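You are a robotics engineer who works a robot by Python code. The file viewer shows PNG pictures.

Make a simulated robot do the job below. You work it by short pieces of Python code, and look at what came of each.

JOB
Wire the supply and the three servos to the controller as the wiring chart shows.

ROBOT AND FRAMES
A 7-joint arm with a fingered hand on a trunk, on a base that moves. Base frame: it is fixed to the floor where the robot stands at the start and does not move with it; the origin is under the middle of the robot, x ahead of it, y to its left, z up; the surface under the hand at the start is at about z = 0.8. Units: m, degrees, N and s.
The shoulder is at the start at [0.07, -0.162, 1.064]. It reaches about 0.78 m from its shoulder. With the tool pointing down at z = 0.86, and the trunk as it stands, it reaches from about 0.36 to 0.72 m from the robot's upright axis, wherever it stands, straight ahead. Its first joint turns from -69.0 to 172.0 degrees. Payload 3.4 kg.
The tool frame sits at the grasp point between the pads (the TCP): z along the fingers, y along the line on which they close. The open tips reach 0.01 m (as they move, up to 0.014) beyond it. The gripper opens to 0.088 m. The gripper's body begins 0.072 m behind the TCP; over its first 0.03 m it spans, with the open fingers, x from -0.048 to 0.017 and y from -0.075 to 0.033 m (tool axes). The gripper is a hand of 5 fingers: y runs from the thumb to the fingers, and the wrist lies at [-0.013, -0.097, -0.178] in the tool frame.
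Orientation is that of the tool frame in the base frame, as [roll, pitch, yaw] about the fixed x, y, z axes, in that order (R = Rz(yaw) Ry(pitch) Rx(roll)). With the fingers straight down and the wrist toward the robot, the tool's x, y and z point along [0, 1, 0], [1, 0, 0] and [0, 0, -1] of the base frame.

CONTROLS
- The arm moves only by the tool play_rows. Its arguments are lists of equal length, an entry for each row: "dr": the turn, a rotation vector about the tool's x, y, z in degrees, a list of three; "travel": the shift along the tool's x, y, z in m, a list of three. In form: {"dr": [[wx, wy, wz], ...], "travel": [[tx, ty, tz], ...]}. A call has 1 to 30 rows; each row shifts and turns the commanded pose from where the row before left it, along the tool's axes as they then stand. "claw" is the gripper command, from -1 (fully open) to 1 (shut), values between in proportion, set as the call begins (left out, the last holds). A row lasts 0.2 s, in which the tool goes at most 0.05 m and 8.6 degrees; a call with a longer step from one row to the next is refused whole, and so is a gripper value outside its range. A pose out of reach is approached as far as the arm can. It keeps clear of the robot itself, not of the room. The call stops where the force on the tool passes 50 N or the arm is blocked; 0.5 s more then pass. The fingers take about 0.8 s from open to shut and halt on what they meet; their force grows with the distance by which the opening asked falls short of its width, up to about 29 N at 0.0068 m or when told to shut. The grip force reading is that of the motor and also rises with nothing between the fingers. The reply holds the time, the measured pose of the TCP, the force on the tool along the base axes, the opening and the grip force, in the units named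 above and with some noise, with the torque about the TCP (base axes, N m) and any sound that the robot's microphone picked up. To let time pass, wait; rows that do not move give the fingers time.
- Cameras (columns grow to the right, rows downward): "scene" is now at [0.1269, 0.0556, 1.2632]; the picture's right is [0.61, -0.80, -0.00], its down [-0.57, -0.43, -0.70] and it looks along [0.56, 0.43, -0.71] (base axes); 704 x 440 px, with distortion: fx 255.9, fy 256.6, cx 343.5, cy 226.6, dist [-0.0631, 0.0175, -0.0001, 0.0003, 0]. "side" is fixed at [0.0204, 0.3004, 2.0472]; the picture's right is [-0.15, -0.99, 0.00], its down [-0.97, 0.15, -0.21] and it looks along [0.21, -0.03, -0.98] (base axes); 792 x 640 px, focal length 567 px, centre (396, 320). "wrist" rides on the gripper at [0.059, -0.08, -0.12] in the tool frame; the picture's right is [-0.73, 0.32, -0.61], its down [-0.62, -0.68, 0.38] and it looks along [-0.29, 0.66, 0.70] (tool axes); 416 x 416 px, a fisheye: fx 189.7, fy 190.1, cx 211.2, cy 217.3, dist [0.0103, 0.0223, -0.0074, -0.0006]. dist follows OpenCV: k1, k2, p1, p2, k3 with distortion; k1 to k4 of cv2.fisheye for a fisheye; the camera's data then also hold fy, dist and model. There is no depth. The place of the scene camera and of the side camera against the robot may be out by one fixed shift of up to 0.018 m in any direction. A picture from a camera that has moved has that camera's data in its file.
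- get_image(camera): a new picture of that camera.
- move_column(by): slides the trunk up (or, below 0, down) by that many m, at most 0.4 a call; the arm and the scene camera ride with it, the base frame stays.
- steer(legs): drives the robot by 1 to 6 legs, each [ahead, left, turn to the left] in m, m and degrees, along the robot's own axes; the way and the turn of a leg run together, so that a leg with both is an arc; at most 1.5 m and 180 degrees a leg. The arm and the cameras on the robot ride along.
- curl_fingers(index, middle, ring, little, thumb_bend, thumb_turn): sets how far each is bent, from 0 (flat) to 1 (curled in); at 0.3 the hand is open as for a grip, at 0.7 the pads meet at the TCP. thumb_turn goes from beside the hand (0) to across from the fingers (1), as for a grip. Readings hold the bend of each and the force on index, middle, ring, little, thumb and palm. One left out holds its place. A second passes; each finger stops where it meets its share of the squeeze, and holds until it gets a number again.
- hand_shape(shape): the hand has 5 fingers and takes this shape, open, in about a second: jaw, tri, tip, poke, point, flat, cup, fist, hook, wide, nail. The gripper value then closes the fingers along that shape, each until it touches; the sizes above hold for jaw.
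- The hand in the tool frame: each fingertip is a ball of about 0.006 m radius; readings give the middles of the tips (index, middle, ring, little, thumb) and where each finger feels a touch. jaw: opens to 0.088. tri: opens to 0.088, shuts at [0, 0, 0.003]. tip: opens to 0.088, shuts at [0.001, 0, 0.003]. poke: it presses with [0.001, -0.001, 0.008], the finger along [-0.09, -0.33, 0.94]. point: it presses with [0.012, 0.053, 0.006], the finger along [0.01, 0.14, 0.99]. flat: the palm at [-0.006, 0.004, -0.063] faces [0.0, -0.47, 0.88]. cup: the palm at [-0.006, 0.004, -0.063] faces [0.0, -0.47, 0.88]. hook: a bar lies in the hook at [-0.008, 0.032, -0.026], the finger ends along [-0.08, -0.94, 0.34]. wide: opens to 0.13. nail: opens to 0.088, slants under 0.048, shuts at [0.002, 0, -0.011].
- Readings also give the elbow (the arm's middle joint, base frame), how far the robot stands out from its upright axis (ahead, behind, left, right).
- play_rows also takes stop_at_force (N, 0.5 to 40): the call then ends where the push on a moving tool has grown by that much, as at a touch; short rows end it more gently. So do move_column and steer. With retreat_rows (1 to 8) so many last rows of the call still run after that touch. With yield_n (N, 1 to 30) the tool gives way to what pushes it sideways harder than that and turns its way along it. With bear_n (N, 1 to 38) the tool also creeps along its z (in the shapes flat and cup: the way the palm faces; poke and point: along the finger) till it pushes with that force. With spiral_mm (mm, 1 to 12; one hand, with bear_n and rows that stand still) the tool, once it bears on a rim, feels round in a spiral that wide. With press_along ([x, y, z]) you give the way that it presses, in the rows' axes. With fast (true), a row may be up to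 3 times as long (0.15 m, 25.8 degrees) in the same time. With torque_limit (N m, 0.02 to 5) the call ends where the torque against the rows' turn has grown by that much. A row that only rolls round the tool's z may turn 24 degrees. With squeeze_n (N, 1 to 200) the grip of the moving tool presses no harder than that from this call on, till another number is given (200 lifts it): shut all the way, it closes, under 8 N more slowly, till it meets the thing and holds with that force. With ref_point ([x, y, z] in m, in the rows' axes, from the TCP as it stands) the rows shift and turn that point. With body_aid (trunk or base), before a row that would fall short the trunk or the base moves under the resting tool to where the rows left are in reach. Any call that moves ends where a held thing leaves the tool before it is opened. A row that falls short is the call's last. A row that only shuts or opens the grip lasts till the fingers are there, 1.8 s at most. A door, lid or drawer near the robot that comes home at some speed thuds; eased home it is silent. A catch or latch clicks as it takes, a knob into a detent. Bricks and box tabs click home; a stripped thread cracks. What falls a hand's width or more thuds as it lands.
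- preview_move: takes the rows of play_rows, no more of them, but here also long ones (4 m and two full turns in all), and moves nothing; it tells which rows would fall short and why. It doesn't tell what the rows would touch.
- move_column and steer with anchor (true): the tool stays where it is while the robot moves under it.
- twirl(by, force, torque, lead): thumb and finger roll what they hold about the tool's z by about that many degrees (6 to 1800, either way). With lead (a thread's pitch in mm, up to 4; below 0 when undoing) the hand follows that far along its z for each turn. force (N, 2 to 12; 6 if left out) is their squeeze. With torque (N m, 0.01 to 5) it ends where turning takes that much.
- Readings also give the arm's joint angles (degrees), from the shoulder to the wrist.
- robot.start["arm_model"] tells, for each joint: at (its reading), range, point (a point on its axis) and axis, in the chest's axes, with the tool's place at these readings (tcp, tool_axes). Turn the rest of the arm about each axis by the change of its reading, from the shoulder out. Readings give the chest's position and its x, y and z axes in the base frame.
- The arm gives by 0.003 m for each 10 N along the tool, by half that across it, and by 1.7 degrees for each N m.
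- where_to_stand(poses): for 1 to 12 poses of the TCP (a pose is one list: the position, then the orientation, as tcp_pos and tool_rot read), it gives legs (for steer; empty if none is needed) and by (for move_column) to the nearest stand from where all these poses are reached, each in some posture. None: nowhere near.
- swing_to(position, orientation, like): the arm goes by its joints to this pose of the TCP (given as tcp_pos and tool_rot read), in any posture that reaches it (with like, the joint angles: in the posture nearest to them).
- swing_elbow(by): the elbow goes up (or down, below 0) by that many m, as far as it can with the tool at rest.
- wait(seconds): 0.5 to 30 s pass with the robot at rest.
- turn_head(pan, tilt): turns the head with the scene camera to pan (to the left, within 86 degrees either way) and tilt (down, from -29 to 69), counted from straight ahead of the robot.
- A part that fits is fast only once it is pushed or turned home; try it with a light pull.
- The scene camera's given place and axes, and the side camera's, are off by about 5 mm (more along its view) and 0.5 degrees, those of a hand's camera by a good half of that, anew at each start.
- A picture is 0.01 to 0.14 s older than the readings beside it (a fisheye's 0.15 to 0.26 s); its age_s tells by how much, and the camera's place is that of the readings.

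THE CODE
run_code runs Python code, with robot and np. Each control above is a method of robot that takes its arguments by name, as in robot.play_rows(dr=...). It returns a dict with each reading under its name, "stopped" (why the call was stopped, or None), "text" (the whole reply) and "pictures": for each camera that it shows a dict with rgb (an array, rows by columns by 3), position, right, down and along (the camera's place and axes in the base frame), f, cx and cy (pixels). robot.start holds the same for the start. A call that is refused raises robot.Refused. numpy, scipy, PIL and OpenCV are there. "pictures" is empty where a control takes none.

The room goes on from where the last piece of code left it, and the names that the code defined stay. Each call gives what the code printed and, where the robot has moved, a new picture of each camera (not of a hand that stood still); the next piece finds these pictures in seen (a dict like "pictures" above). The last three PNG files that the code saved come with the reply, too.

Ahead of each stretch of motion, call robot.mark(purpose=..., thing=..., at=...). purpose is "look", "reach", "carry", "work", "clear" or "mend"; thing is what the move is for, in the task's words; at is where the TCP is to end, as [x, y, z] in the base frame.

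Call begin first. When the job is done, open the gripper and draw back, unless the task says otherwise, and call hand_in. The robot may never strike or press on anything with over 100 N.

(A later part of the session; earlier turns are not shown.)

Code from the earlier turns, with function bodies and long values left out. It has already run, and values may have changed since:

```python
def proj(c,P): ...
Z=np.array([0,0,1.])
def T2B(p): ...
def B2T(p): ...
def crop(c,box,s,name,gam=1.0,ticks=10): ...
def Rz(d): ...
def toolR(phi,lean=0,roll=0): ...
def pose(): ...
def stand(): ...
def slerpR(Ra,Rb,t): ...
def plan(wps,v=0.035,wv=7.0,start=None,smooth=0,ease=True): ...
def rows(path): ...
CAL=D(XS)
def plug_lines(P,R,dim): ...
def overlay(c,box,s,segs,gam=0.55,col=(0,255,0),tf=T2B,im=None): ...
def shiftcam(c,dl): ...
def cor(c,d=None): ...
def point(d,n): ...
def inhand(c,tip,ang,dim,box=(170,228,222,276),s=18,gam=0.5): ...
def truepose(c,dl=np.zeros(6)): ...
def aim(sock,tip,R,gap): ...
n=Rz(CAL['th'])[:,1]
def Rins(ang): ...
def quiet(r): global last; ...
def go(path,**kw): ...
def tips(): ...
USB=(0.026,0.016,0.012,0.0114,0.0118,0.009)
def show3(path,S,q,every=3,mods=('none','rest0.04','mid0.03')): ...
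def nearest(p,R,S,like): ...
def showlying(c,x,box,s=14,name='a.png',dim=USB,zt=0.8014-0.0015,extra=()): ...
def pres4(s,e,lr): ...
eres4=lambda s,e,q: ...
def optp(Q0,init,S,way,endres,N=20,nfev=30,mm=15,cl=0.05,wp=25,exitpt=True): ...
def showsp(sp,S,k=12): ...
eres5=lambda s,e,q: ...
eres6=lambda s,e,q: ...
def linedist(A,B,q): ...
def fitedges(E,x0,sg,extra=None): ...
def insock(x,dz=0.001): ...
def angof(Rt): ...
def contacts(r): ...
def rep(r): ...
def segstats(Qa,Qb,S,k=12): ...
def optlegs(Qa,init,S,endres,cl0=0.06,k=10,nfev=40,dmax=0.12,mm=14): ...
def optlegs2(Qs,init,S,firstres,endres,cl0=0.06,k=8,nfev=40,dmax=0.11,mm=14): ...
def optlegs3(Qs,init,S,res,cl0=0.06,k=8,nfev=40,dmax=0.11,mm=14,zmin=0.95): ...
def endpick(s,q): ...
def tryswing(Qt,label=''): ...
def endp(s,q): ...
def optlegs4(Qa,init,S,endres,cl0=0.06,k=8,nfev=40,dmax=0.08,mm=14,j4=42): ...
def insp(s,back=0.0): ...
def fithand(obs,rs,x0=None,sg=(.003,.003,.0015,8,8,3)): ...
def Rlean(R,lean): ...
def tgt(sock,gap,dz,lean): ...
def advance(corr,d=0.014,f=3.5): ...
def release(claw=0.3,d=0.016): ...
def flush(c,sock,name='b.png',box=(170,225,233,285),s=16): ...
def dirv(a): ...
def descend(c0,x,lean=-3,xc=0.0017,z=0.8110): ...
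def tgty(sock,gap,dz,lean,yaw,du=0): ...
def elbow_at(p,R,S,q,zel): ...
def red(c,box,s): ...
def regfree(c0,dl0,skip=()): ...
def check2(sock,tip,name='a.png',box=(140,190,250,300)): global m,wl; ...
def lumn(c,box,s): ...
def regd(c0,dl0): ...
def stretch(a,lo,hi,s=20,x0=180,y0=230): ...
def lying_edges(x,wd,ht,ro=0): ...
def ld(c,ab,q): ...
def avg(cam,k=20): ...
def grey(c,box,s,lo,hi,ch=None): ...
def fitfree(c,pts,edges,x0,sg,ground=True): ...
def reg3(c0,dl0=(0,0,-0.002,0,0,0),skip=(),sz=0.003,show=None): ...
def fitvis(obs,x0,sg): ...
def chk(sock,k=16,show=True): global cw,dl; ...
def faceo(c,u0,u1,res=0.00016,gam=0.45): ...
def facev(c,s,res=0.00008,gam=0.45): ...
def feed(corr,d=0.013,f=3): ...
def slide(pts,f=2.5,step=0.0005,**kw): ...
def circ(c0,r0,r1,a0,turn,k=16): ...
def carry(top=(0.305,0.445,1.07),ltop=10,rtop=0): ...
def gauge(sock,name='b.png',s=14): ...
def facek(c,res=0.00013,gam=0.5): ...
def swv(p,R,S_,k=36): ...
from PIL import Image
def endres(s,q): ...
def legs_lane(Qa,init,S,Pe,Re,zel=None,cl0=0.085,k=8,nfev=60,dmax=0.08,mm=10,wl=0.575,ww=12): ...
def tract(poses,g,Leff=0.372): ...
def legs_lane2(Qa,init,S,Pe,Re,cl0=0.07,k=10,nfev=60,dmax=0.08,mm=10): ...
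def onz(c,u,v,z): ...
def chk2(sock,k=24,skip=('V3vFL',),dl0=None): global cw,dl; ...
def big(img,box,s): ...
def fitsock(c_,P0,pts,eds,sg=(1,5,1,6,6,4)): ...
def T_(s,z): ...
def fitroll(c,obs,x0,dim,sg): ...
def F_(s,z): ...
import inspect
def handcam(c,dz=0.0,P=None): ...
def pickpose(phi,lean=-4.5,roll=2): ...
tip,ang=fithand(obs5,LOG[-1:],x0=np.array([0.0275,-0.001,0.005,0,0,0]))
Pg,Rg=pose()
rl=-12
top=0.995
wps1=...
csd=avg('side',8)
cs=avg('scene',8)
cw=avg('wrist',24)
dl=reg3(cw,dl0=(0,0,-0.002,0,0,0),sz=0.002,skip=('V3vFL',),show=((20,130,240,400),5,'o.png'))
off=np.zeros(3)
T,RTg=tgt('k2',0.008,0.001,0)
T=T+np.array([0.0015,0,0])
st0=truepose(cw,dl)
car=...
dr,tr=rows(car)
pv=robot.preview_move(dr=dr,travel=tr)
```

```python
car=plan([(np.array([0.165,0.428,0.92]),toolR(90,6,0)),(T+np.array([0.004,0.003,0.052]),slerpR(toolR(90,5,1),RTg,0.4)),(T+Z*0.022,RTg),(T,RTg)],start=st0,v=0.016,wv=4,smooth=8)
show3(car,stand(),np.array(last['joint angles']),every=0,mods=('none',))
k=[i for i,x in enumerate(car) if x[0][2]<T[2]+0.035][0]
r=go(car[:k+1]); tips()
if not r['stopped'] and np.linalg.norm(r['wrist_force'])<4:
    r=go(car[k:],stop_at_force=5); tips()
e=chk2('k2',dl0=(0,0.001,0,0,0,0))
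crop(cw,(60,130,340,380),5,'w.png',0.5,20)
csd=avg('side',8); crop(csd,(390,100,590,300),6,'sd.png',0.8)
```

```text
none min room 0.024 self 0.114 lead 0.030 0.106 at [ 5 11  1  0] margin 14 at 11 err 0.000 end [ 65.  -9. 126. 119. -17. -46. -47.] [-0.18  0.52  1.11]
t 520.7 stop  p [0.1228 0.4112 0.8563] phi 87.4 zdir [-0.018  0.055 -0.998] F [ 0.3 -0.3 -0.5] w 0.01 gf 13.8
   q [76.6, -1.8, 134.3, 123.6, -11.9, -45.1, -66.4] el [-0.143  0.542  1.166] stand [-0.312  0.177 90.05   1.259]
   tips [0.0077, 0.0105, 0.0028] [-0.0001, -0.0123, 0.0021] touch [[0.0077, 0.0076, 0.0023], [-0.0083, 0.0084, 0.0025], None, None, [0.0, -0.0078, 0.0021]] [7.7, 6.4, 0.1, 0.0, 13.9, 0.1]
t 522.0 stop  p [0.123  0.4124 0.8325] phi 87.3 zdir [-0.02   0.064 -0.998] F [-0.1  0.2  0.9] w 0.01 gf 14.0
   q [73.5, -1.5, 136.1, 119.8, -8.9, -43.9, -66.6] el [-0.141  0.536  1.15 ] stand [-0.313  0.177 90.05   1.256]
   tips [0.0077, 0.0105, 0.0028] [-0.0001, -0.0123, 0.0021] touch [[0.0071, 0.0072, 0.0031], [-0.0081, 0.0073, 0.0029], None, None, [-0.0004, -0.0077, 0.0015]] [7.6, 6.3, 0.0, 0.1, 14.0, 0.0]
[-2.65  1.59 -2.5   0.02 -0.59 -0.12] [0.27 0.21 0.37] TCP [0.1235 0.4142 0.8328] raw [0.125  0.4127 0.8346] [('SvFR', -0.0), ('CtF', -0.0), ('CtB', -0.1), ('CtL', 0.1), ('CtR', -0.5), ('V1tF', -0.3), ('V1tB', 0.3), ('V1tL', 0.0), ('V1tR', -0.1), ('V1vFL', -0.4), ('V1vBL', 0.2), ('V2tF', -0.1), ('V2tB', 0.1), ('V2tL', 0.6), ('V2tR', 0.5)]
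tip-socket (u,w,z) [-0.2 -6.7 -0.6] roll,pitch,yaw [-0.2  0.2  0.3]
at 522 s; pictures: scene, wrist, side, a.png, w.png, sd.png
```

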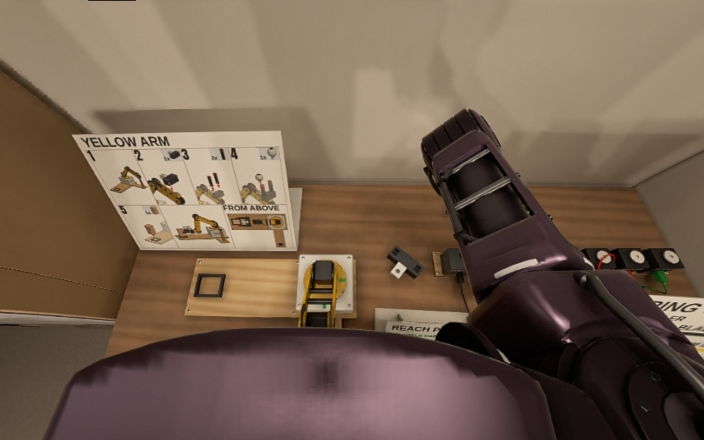

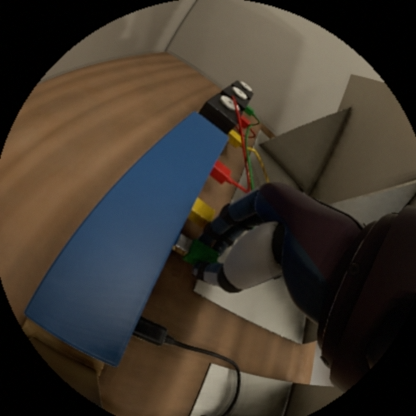

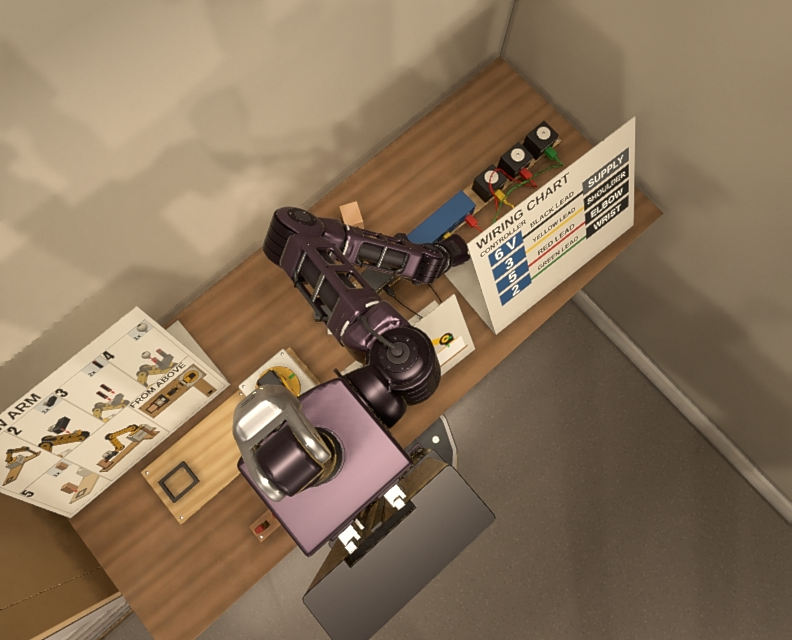

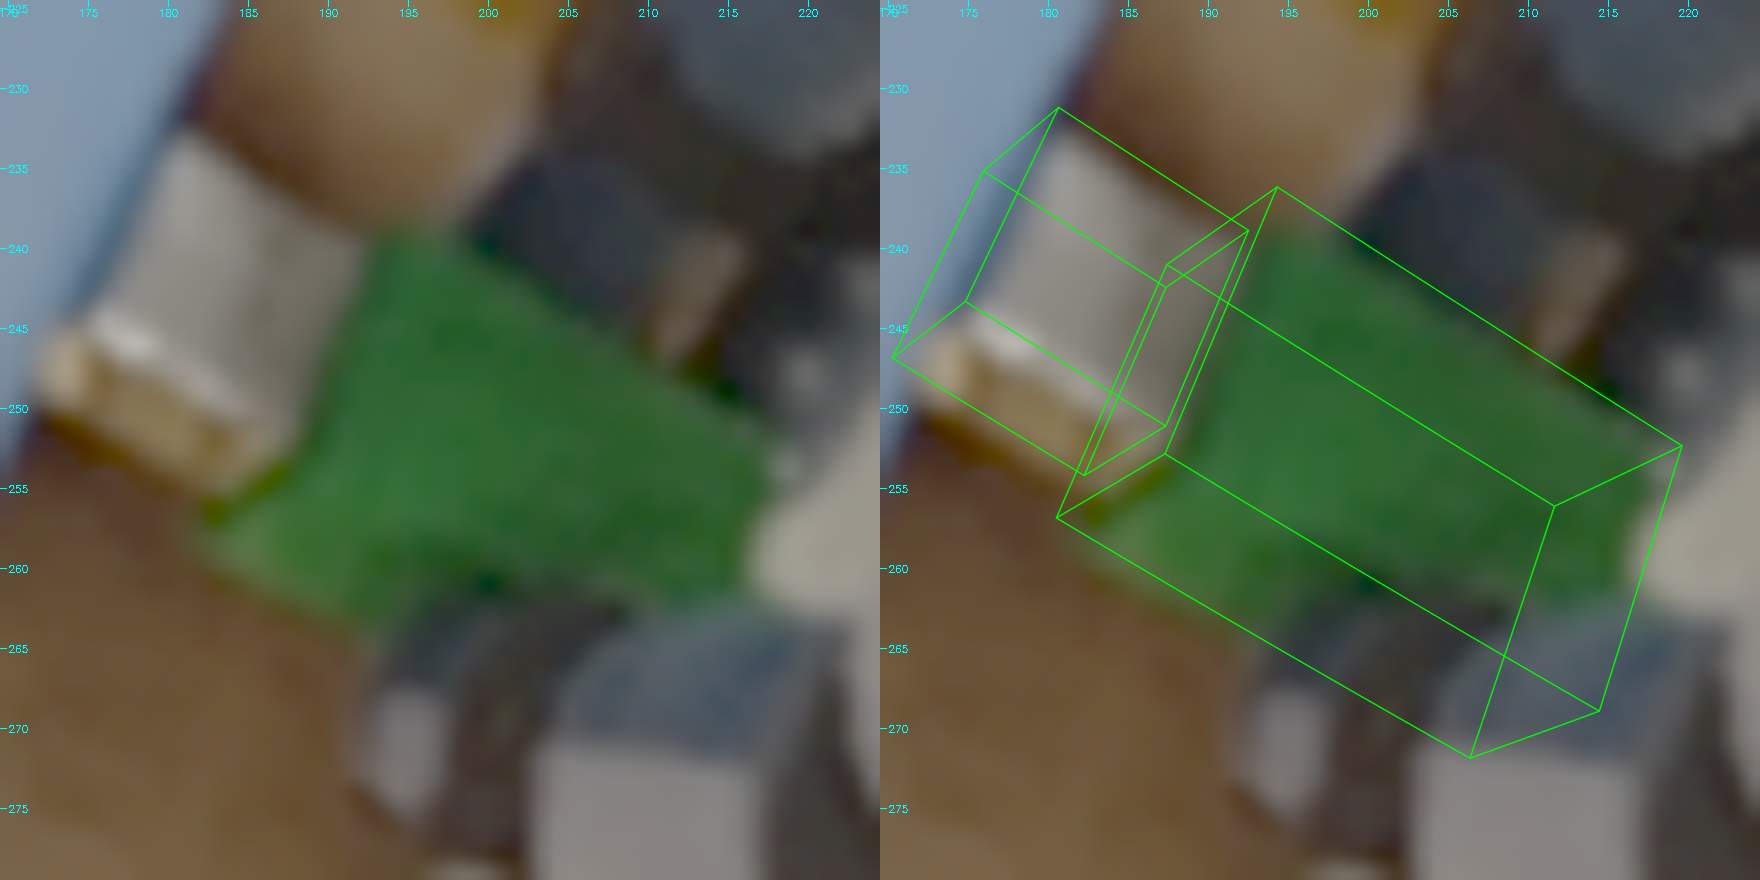

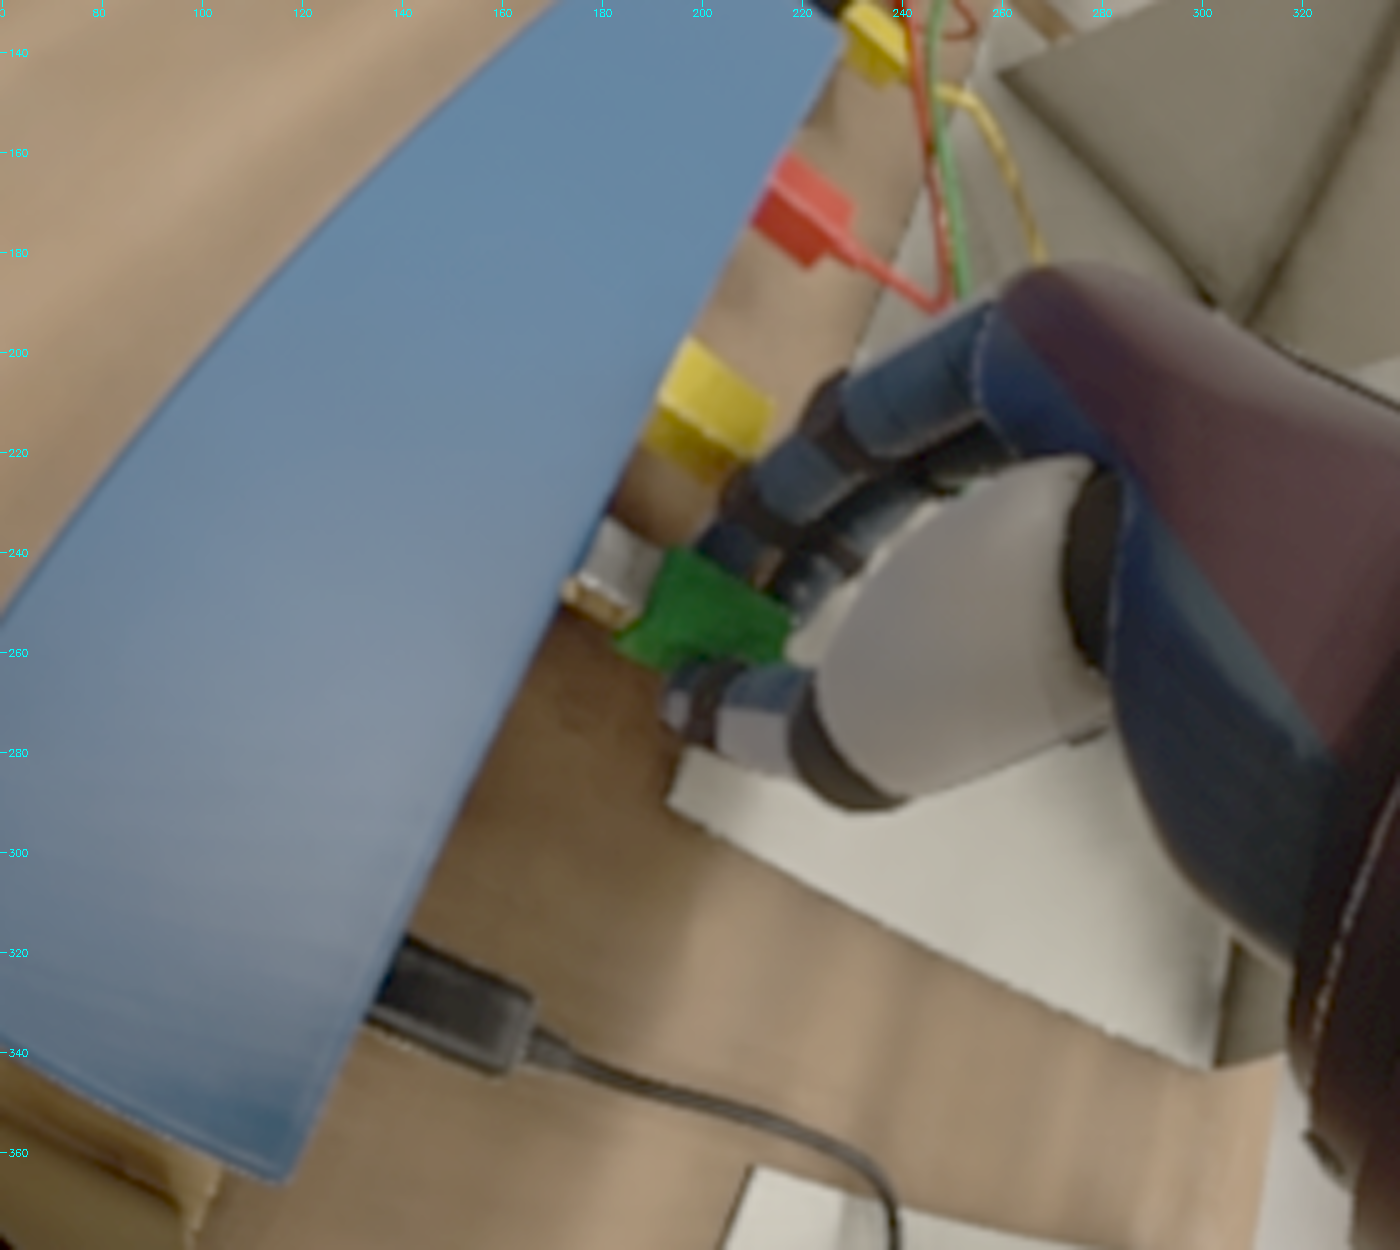

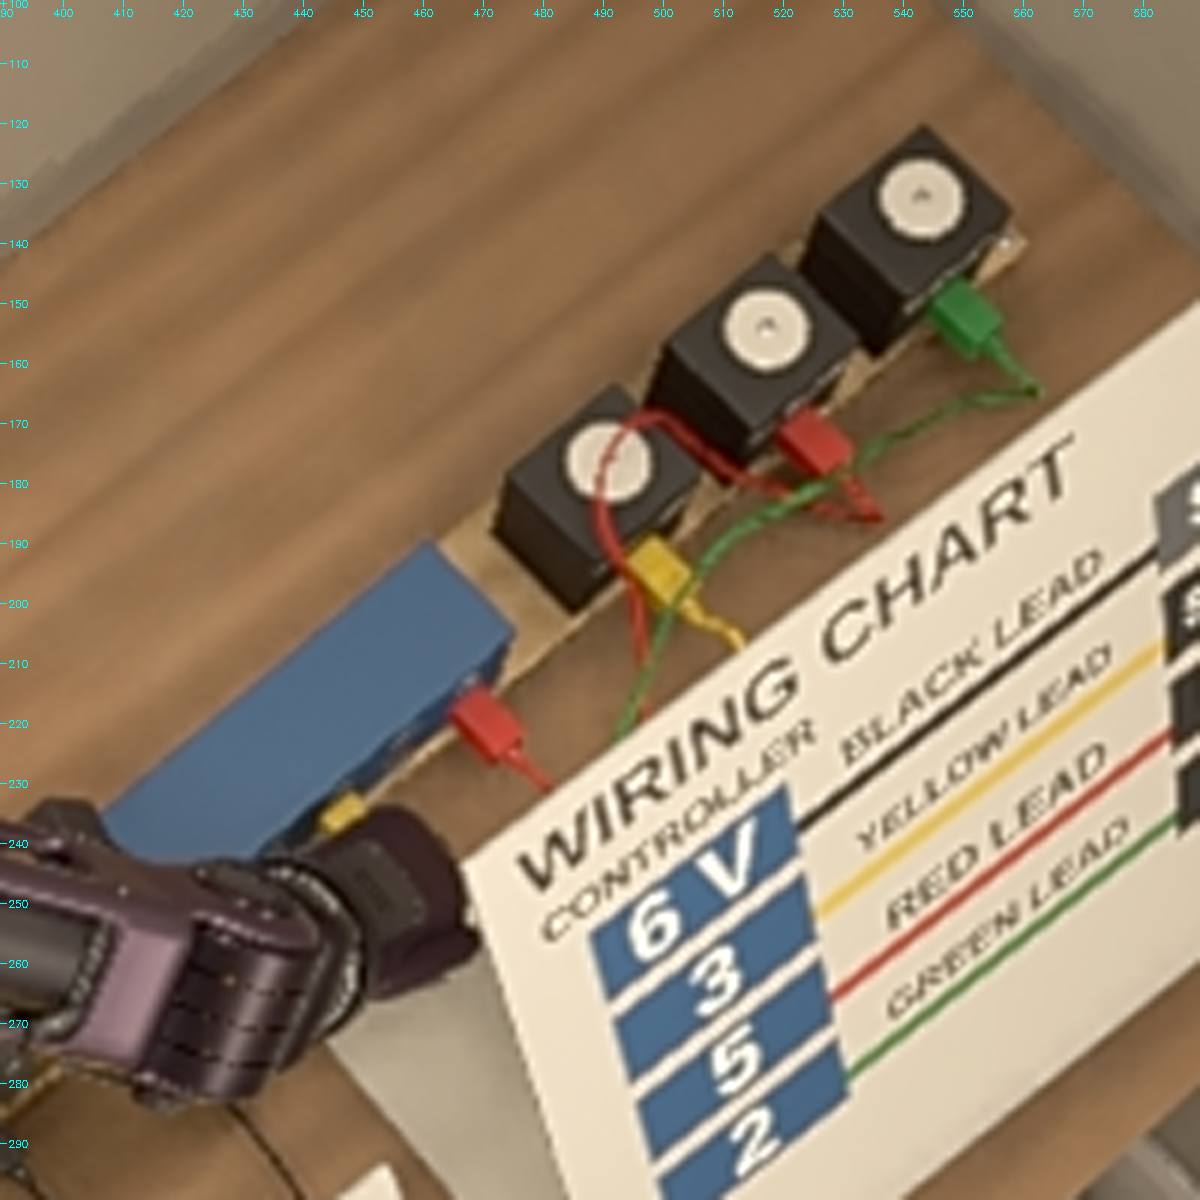

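```python
c_=shiftcam(cor(cw),dl); out=[]
for sock in ('k6','k3','k5'):
    try:
        P_k=point(CAL,sock)-n*0.013
    except Exception as ex_:
        print(sock,ex_); continue
    q_=proj(c_,T2B(P_k)[None])[0].astype(int); bx=np.array([q_[0]-18,q_[1]-20,q_[0]+26,q_[1]+20])
    out.append(np.vstack([crop(cw,bx,14,None,gam=0.5,ticks=5),overlay(c_,bx,14,plug_lines(P_k,Rz(90+CAL['th']),USB),gam=0.5)]))
    print(sock,point(CAL,sock))
Image.fromarray(np.hstack(out)).save('b.png')
```

```text
k6 [0.2563 0.4502 0.8297]
k3 [0.1562 0.4493 0.8297]
k5 [0.2229 0.4499 0.8297]
at 522 s; pictures: b.png
```

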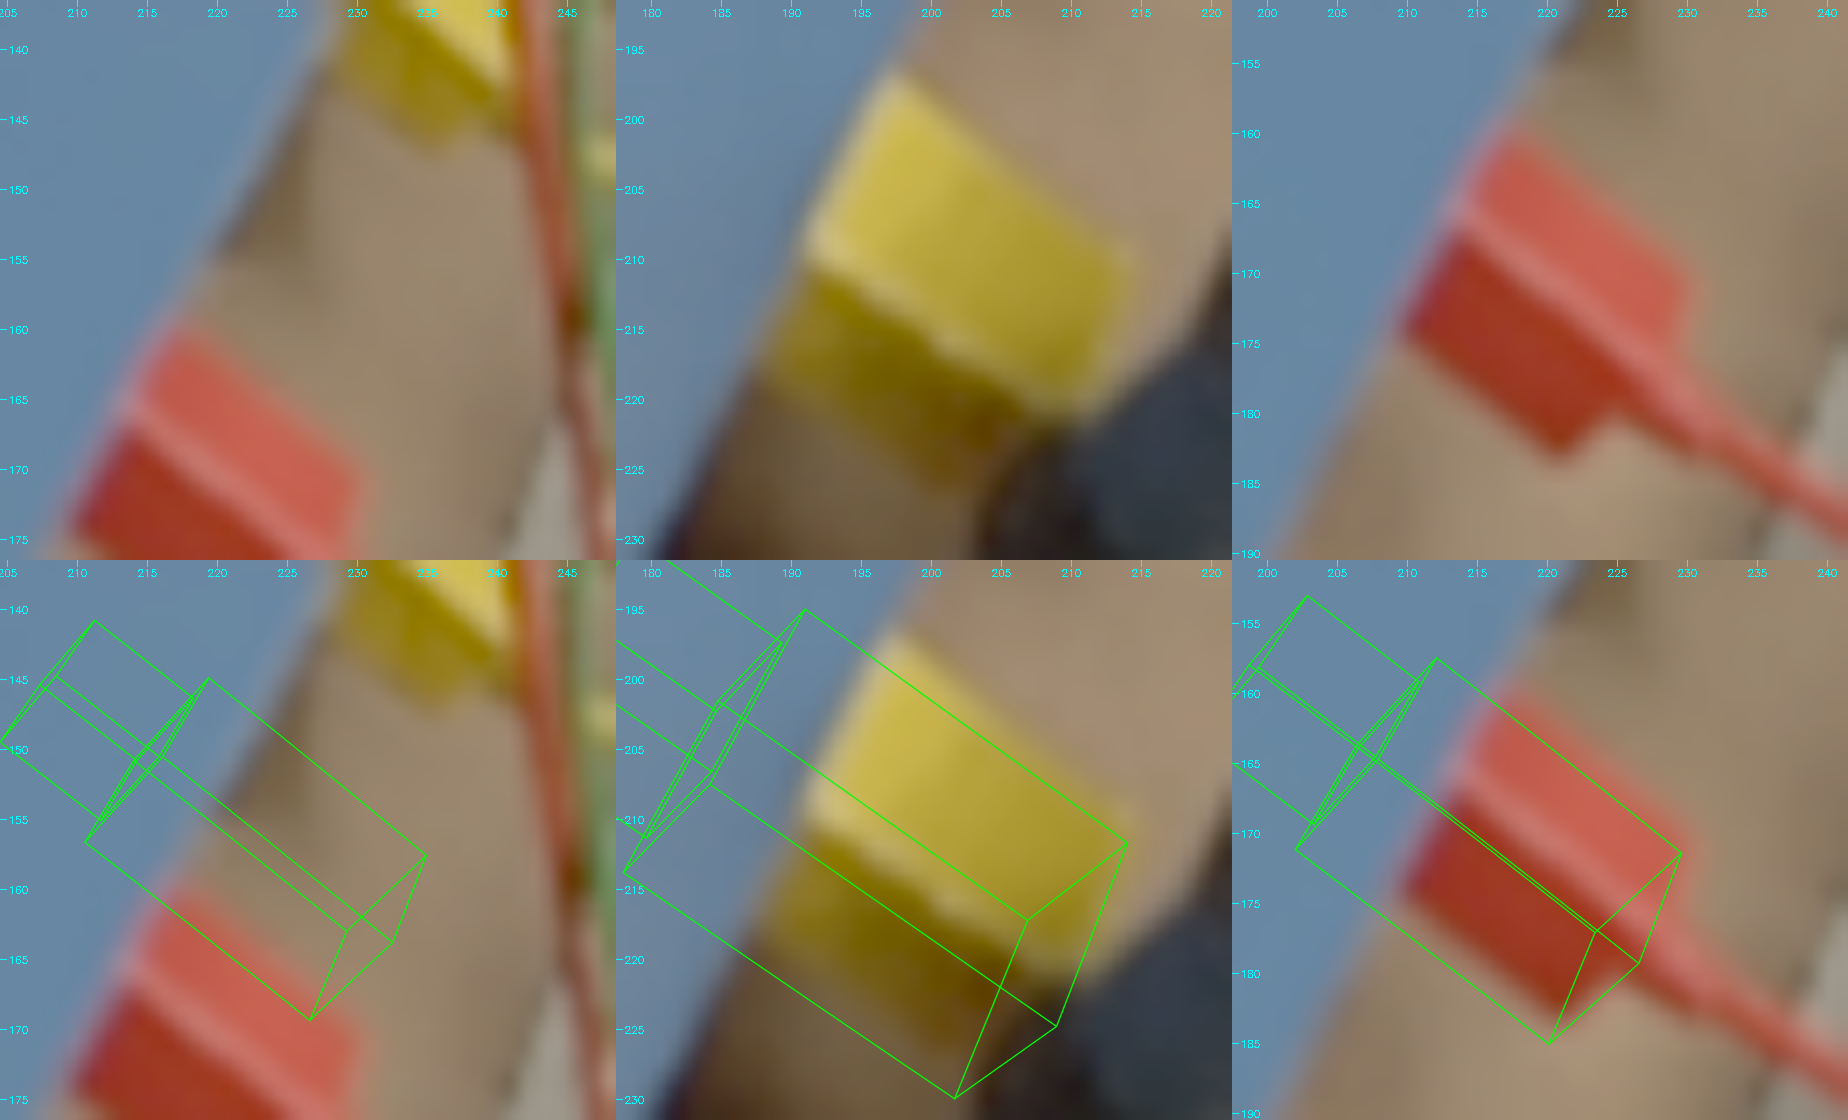

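```python
robot.mark(purpose='work',thing='green plug into controller port 2',at=T2B(np.array([0.125,0.431,0.834])).tolist())
pre0=pose()[0]
r=feed((0.0023,0,0.0018),d=0.013,f=3); tips()
print((pose()[0]-pre0)*1000, r['wrist_torque'])
e=chk2('k2')
```

```text
t 524.5 stop stopped in row 9: the force on the tool  p [0.1251 0.4203 0.8356] phi 87.3 zdir [-0.02   0.064 -0.998] F [ 1.  -1.6  1.4] w 0.01 gf 14.0
   q [74.8, -1.6, 135.6, 118.9, -10.2, -42.1, -66.1] el [-0.145  0.54   1.158] stand [-0.313  0.177 90.05   1.256]
   tips [0.0077, 0.0105, 0.0028] [-0.0004, -0.0118, 0.002] touch [[0.0064, 0.0071, 0.0037], [-0.0075, 0.008, 0.0032], None, None, [-0.0005, -0.0083, 0.0017]] [8.5, 6.2, 0.0, 0.0, 14.2, 0.0]
[2.1393 7.8755 3.1   ] [0.03, -0.01, -0.02]
[-4.49  0.7  -3.86 -0.04 -0.77  0.04] [0.27 0.21 0.37] TCP [0.1243 0.4225 0.8337] raw [0.1271 0.4218 0.8366] [('SvFR', 0.3), ('CtF', -0.3), ('CtB', -0.1), ('CtL', -0.1), ('CtR', -0.4), ('V1tF', -0.3), ('V1tB', 0.5), ('V1tL', -0.1), ('V1tR', 0.0), ('V1vFL', -0.3), ('V1vBL', 0.2), ('V2tF', -0.2), ('V2tB', 0.2), ('V2tL', 0.7), ('V2tR', 0.5)]
tip-socket (u,w,z) [0.5 1.6 0.3] roll,pitch,yaw [-0.5  0.2  0.3]
at 525 s; pictures: scene, wrist, side, a.png
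```

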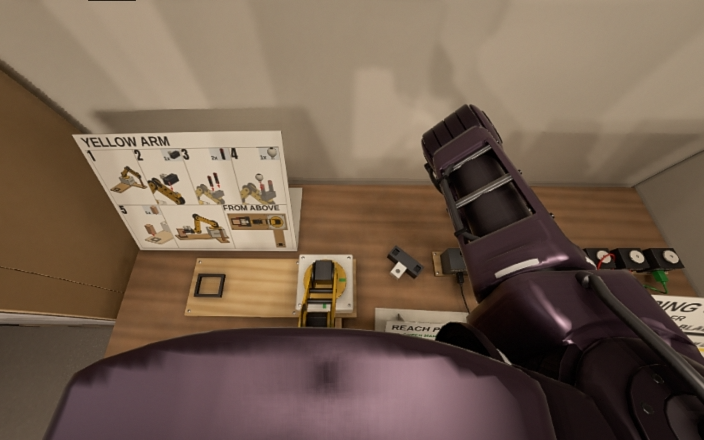

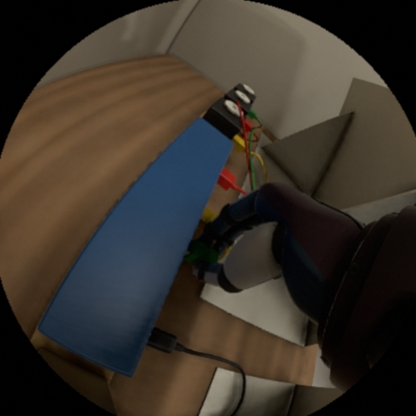

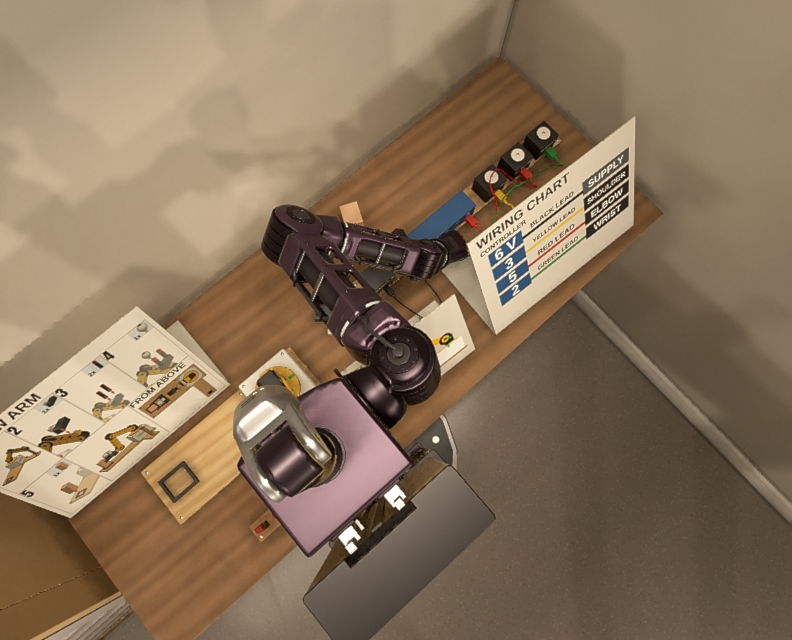

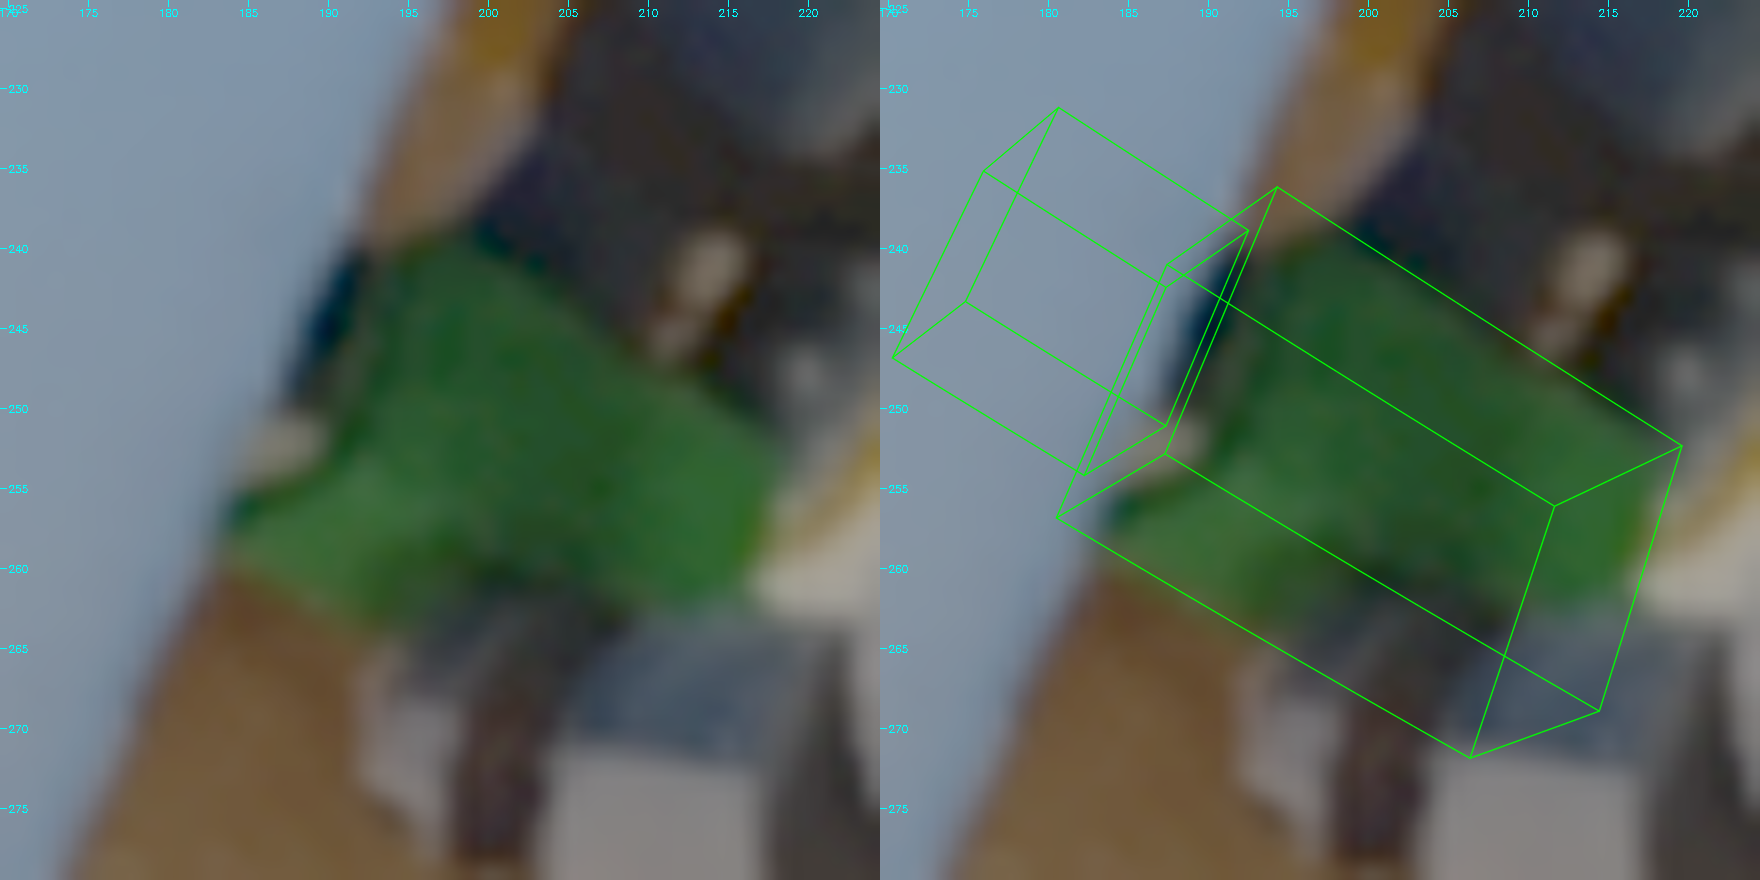

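```python
def nbrs(name='b.png'):
    c_=shiftcam(cor(cw),dl); out=[]
    for P_k in (np.array([CAL['k6'],point(CAL,'k2')[1]-0.0007,0.8297])-n*0.013,point(CAL,'k3')-n*0.013,point(CAL,'k5')-n*0.013):
        q_=proj(c_,T2B(P_k)[None])[0].astype(int); bx=np.array([q_[0]-20,q_[1]-20,q_[0]+26,q_[1]+20])
        out.append(np.vstack([crop(cw,bx,13,None,gam=0.5,ticks=5),overlay(c_,bx,13,plug_lines(P_k,Rz(90+CAL['th']),USB),gam=0.5)]))
    Image.fromarray(np.hstack(out)).save(name)
nbrs()
print(last['text'])
fs=[robot.get_image(camera='side') for i in range(12)]
print([k for k in fs[0].keys()])
if 'wrist_force' in fs[0]: print(np.mean([B2T(f['wrist_force']) for f in fs],0),np.mean([B2T(f['wrist_torque']) for f in fs],0),np.mean([B2T(f['tcp_pos']) for f in fs],0))
```

```text
clock: 524.5
tcp_pos: [0.4221, 0.1188, 0.8356]
tool_rot: [-178.7, -3.6, 29.6]
wrist_force: [-0.8, -1.7, 1.4]
wrist_torque: [0.03, -0.01, -0.02]
width: 0.01
finger_force: 14.0
shape: tri
bend: [0.66, 0.65, 1.0, 1.0, 0.65, 1.0]
finger forces: [8.5, 6.2, 0.0, 0.0, 14.2, 0.0]
fingertips: [[0.0077, 0.0105, 0.0028], [-0.0075, 0.0116, 0.0029], [-0.0211, -0.004, -0.055], [-0.0302, -0.0055, -0.0587], [-0.0004, -0.0118, 0.002]]
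touch: [[0.0064, 0.0071, 0.0037], [-0.0075, 0.008, 0.0032], -, -, [-0.0005, -0.0083, 0.0017]]
joint angles: [74.8, -1.6, 135.6, 118.9, -10.2, -42.1, -66.1]
elbow: [0.3789, 0.4114, 1.1575]
joints allow a turn about the tool's z of: [30.0, -40.0]
trunk travel left (down, up): [-0.744, 0.196]
robot x, y, heading: [-0.02, 0.3621, 32.4]
stands out: [0.435, 0.261, 0.261, 0.486]
chest position: [-0.018, 0.3591, 1.2565]
chest axes: [[0.8448, 0.5351, -0.0001], [-0.5351, 0.8448, 0.0015], [0.0009, -0.0012, 1.0]]
head pan, tilt: [0.0, 65.9]
stops so far: 1
stopped in row 9: the force on the tool changed by as much as was asked; the commanded pose now lies on the row's line, as far along as the tool got
['stopped', 'text', 'taken', 'pictures']
at 525 s; pictures: b.png
```

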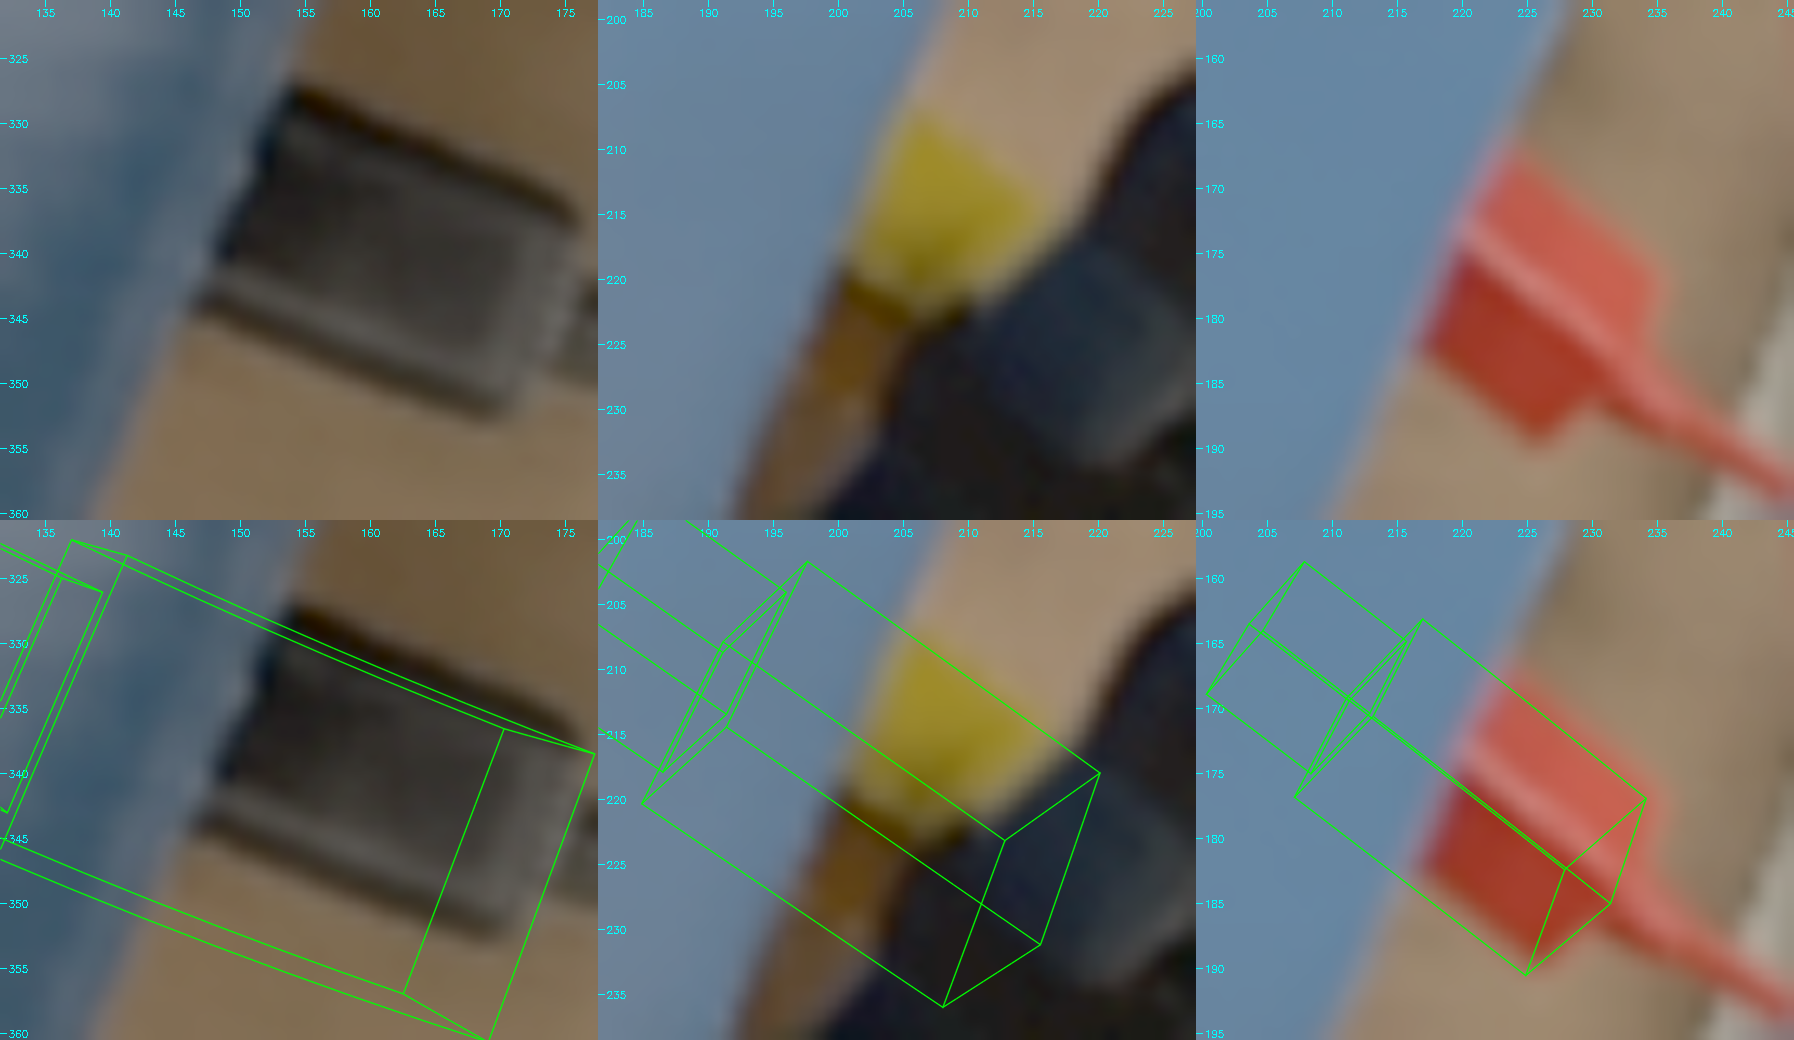

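```python
r=slide([(0.6,0.3),(1.2,0.6)],f=5,step=0.0003,squeeze_n=16); tips(); print(r['wrist_torque'])
e=chk2('k2')
```

```text
t 525.7 stop  p [0.1269 0.4225 0.8374] phi 87.2 zdir [-0.018  0.062 -0.998] F [-0.5 -5.   0.5] w 0.0085 gf 15.9
   q [75.0, -1.4, 135.5, 118.6, -10.6, -41.7, -66.0] el [-0.139  0.54   1.156] stand [-0.313  0.176 90.046  1.258]
   moved [1.7 2.2 1.8] []
   tips [0.0077, 0.0105, 0.0028] [-0.0004, -0.0118, 0.002] touch [[0.0064, 0.006, 0.0031], [-0.007, 0.0085, 0.0035], None, None, [-0.0006, -0.0091, 0.0021]] [9.2, 7.9, 0.0, 0.1, 16.3, 0.0]
[-0.02, 0.01, -0.04]
[-4.76  0.02 -2.65 -0.02 -0.76  0.02] [0.27 0.21 0.37] TCP [0.125  0.4225 0.8343] raw [0.1281 0.4225 0.8359] [('SvFR', 0.2), ('CtF', -0.3), ('CtB', -0.0), ('CtL', -0.1), ('CtR', -0.3), ('V1tF', -0.6), ('V1tB', 0.5), ('V1tL', -0.0), ('V1tR', 0.2), ('V1vFL', -0.4), ('V1vBL', 0.2), ('V2tF', -0.2), ('V2tB', 0.3), ('V2tL', 0.5), ('V2tR', 0.5)]
tip-socket (u,w,z) [1.3 1.5 0.8] roll,pitch,yaw [-0.4  0.3  0.3]
at 526 s; pictures: scene, wrist, side, a.png
```

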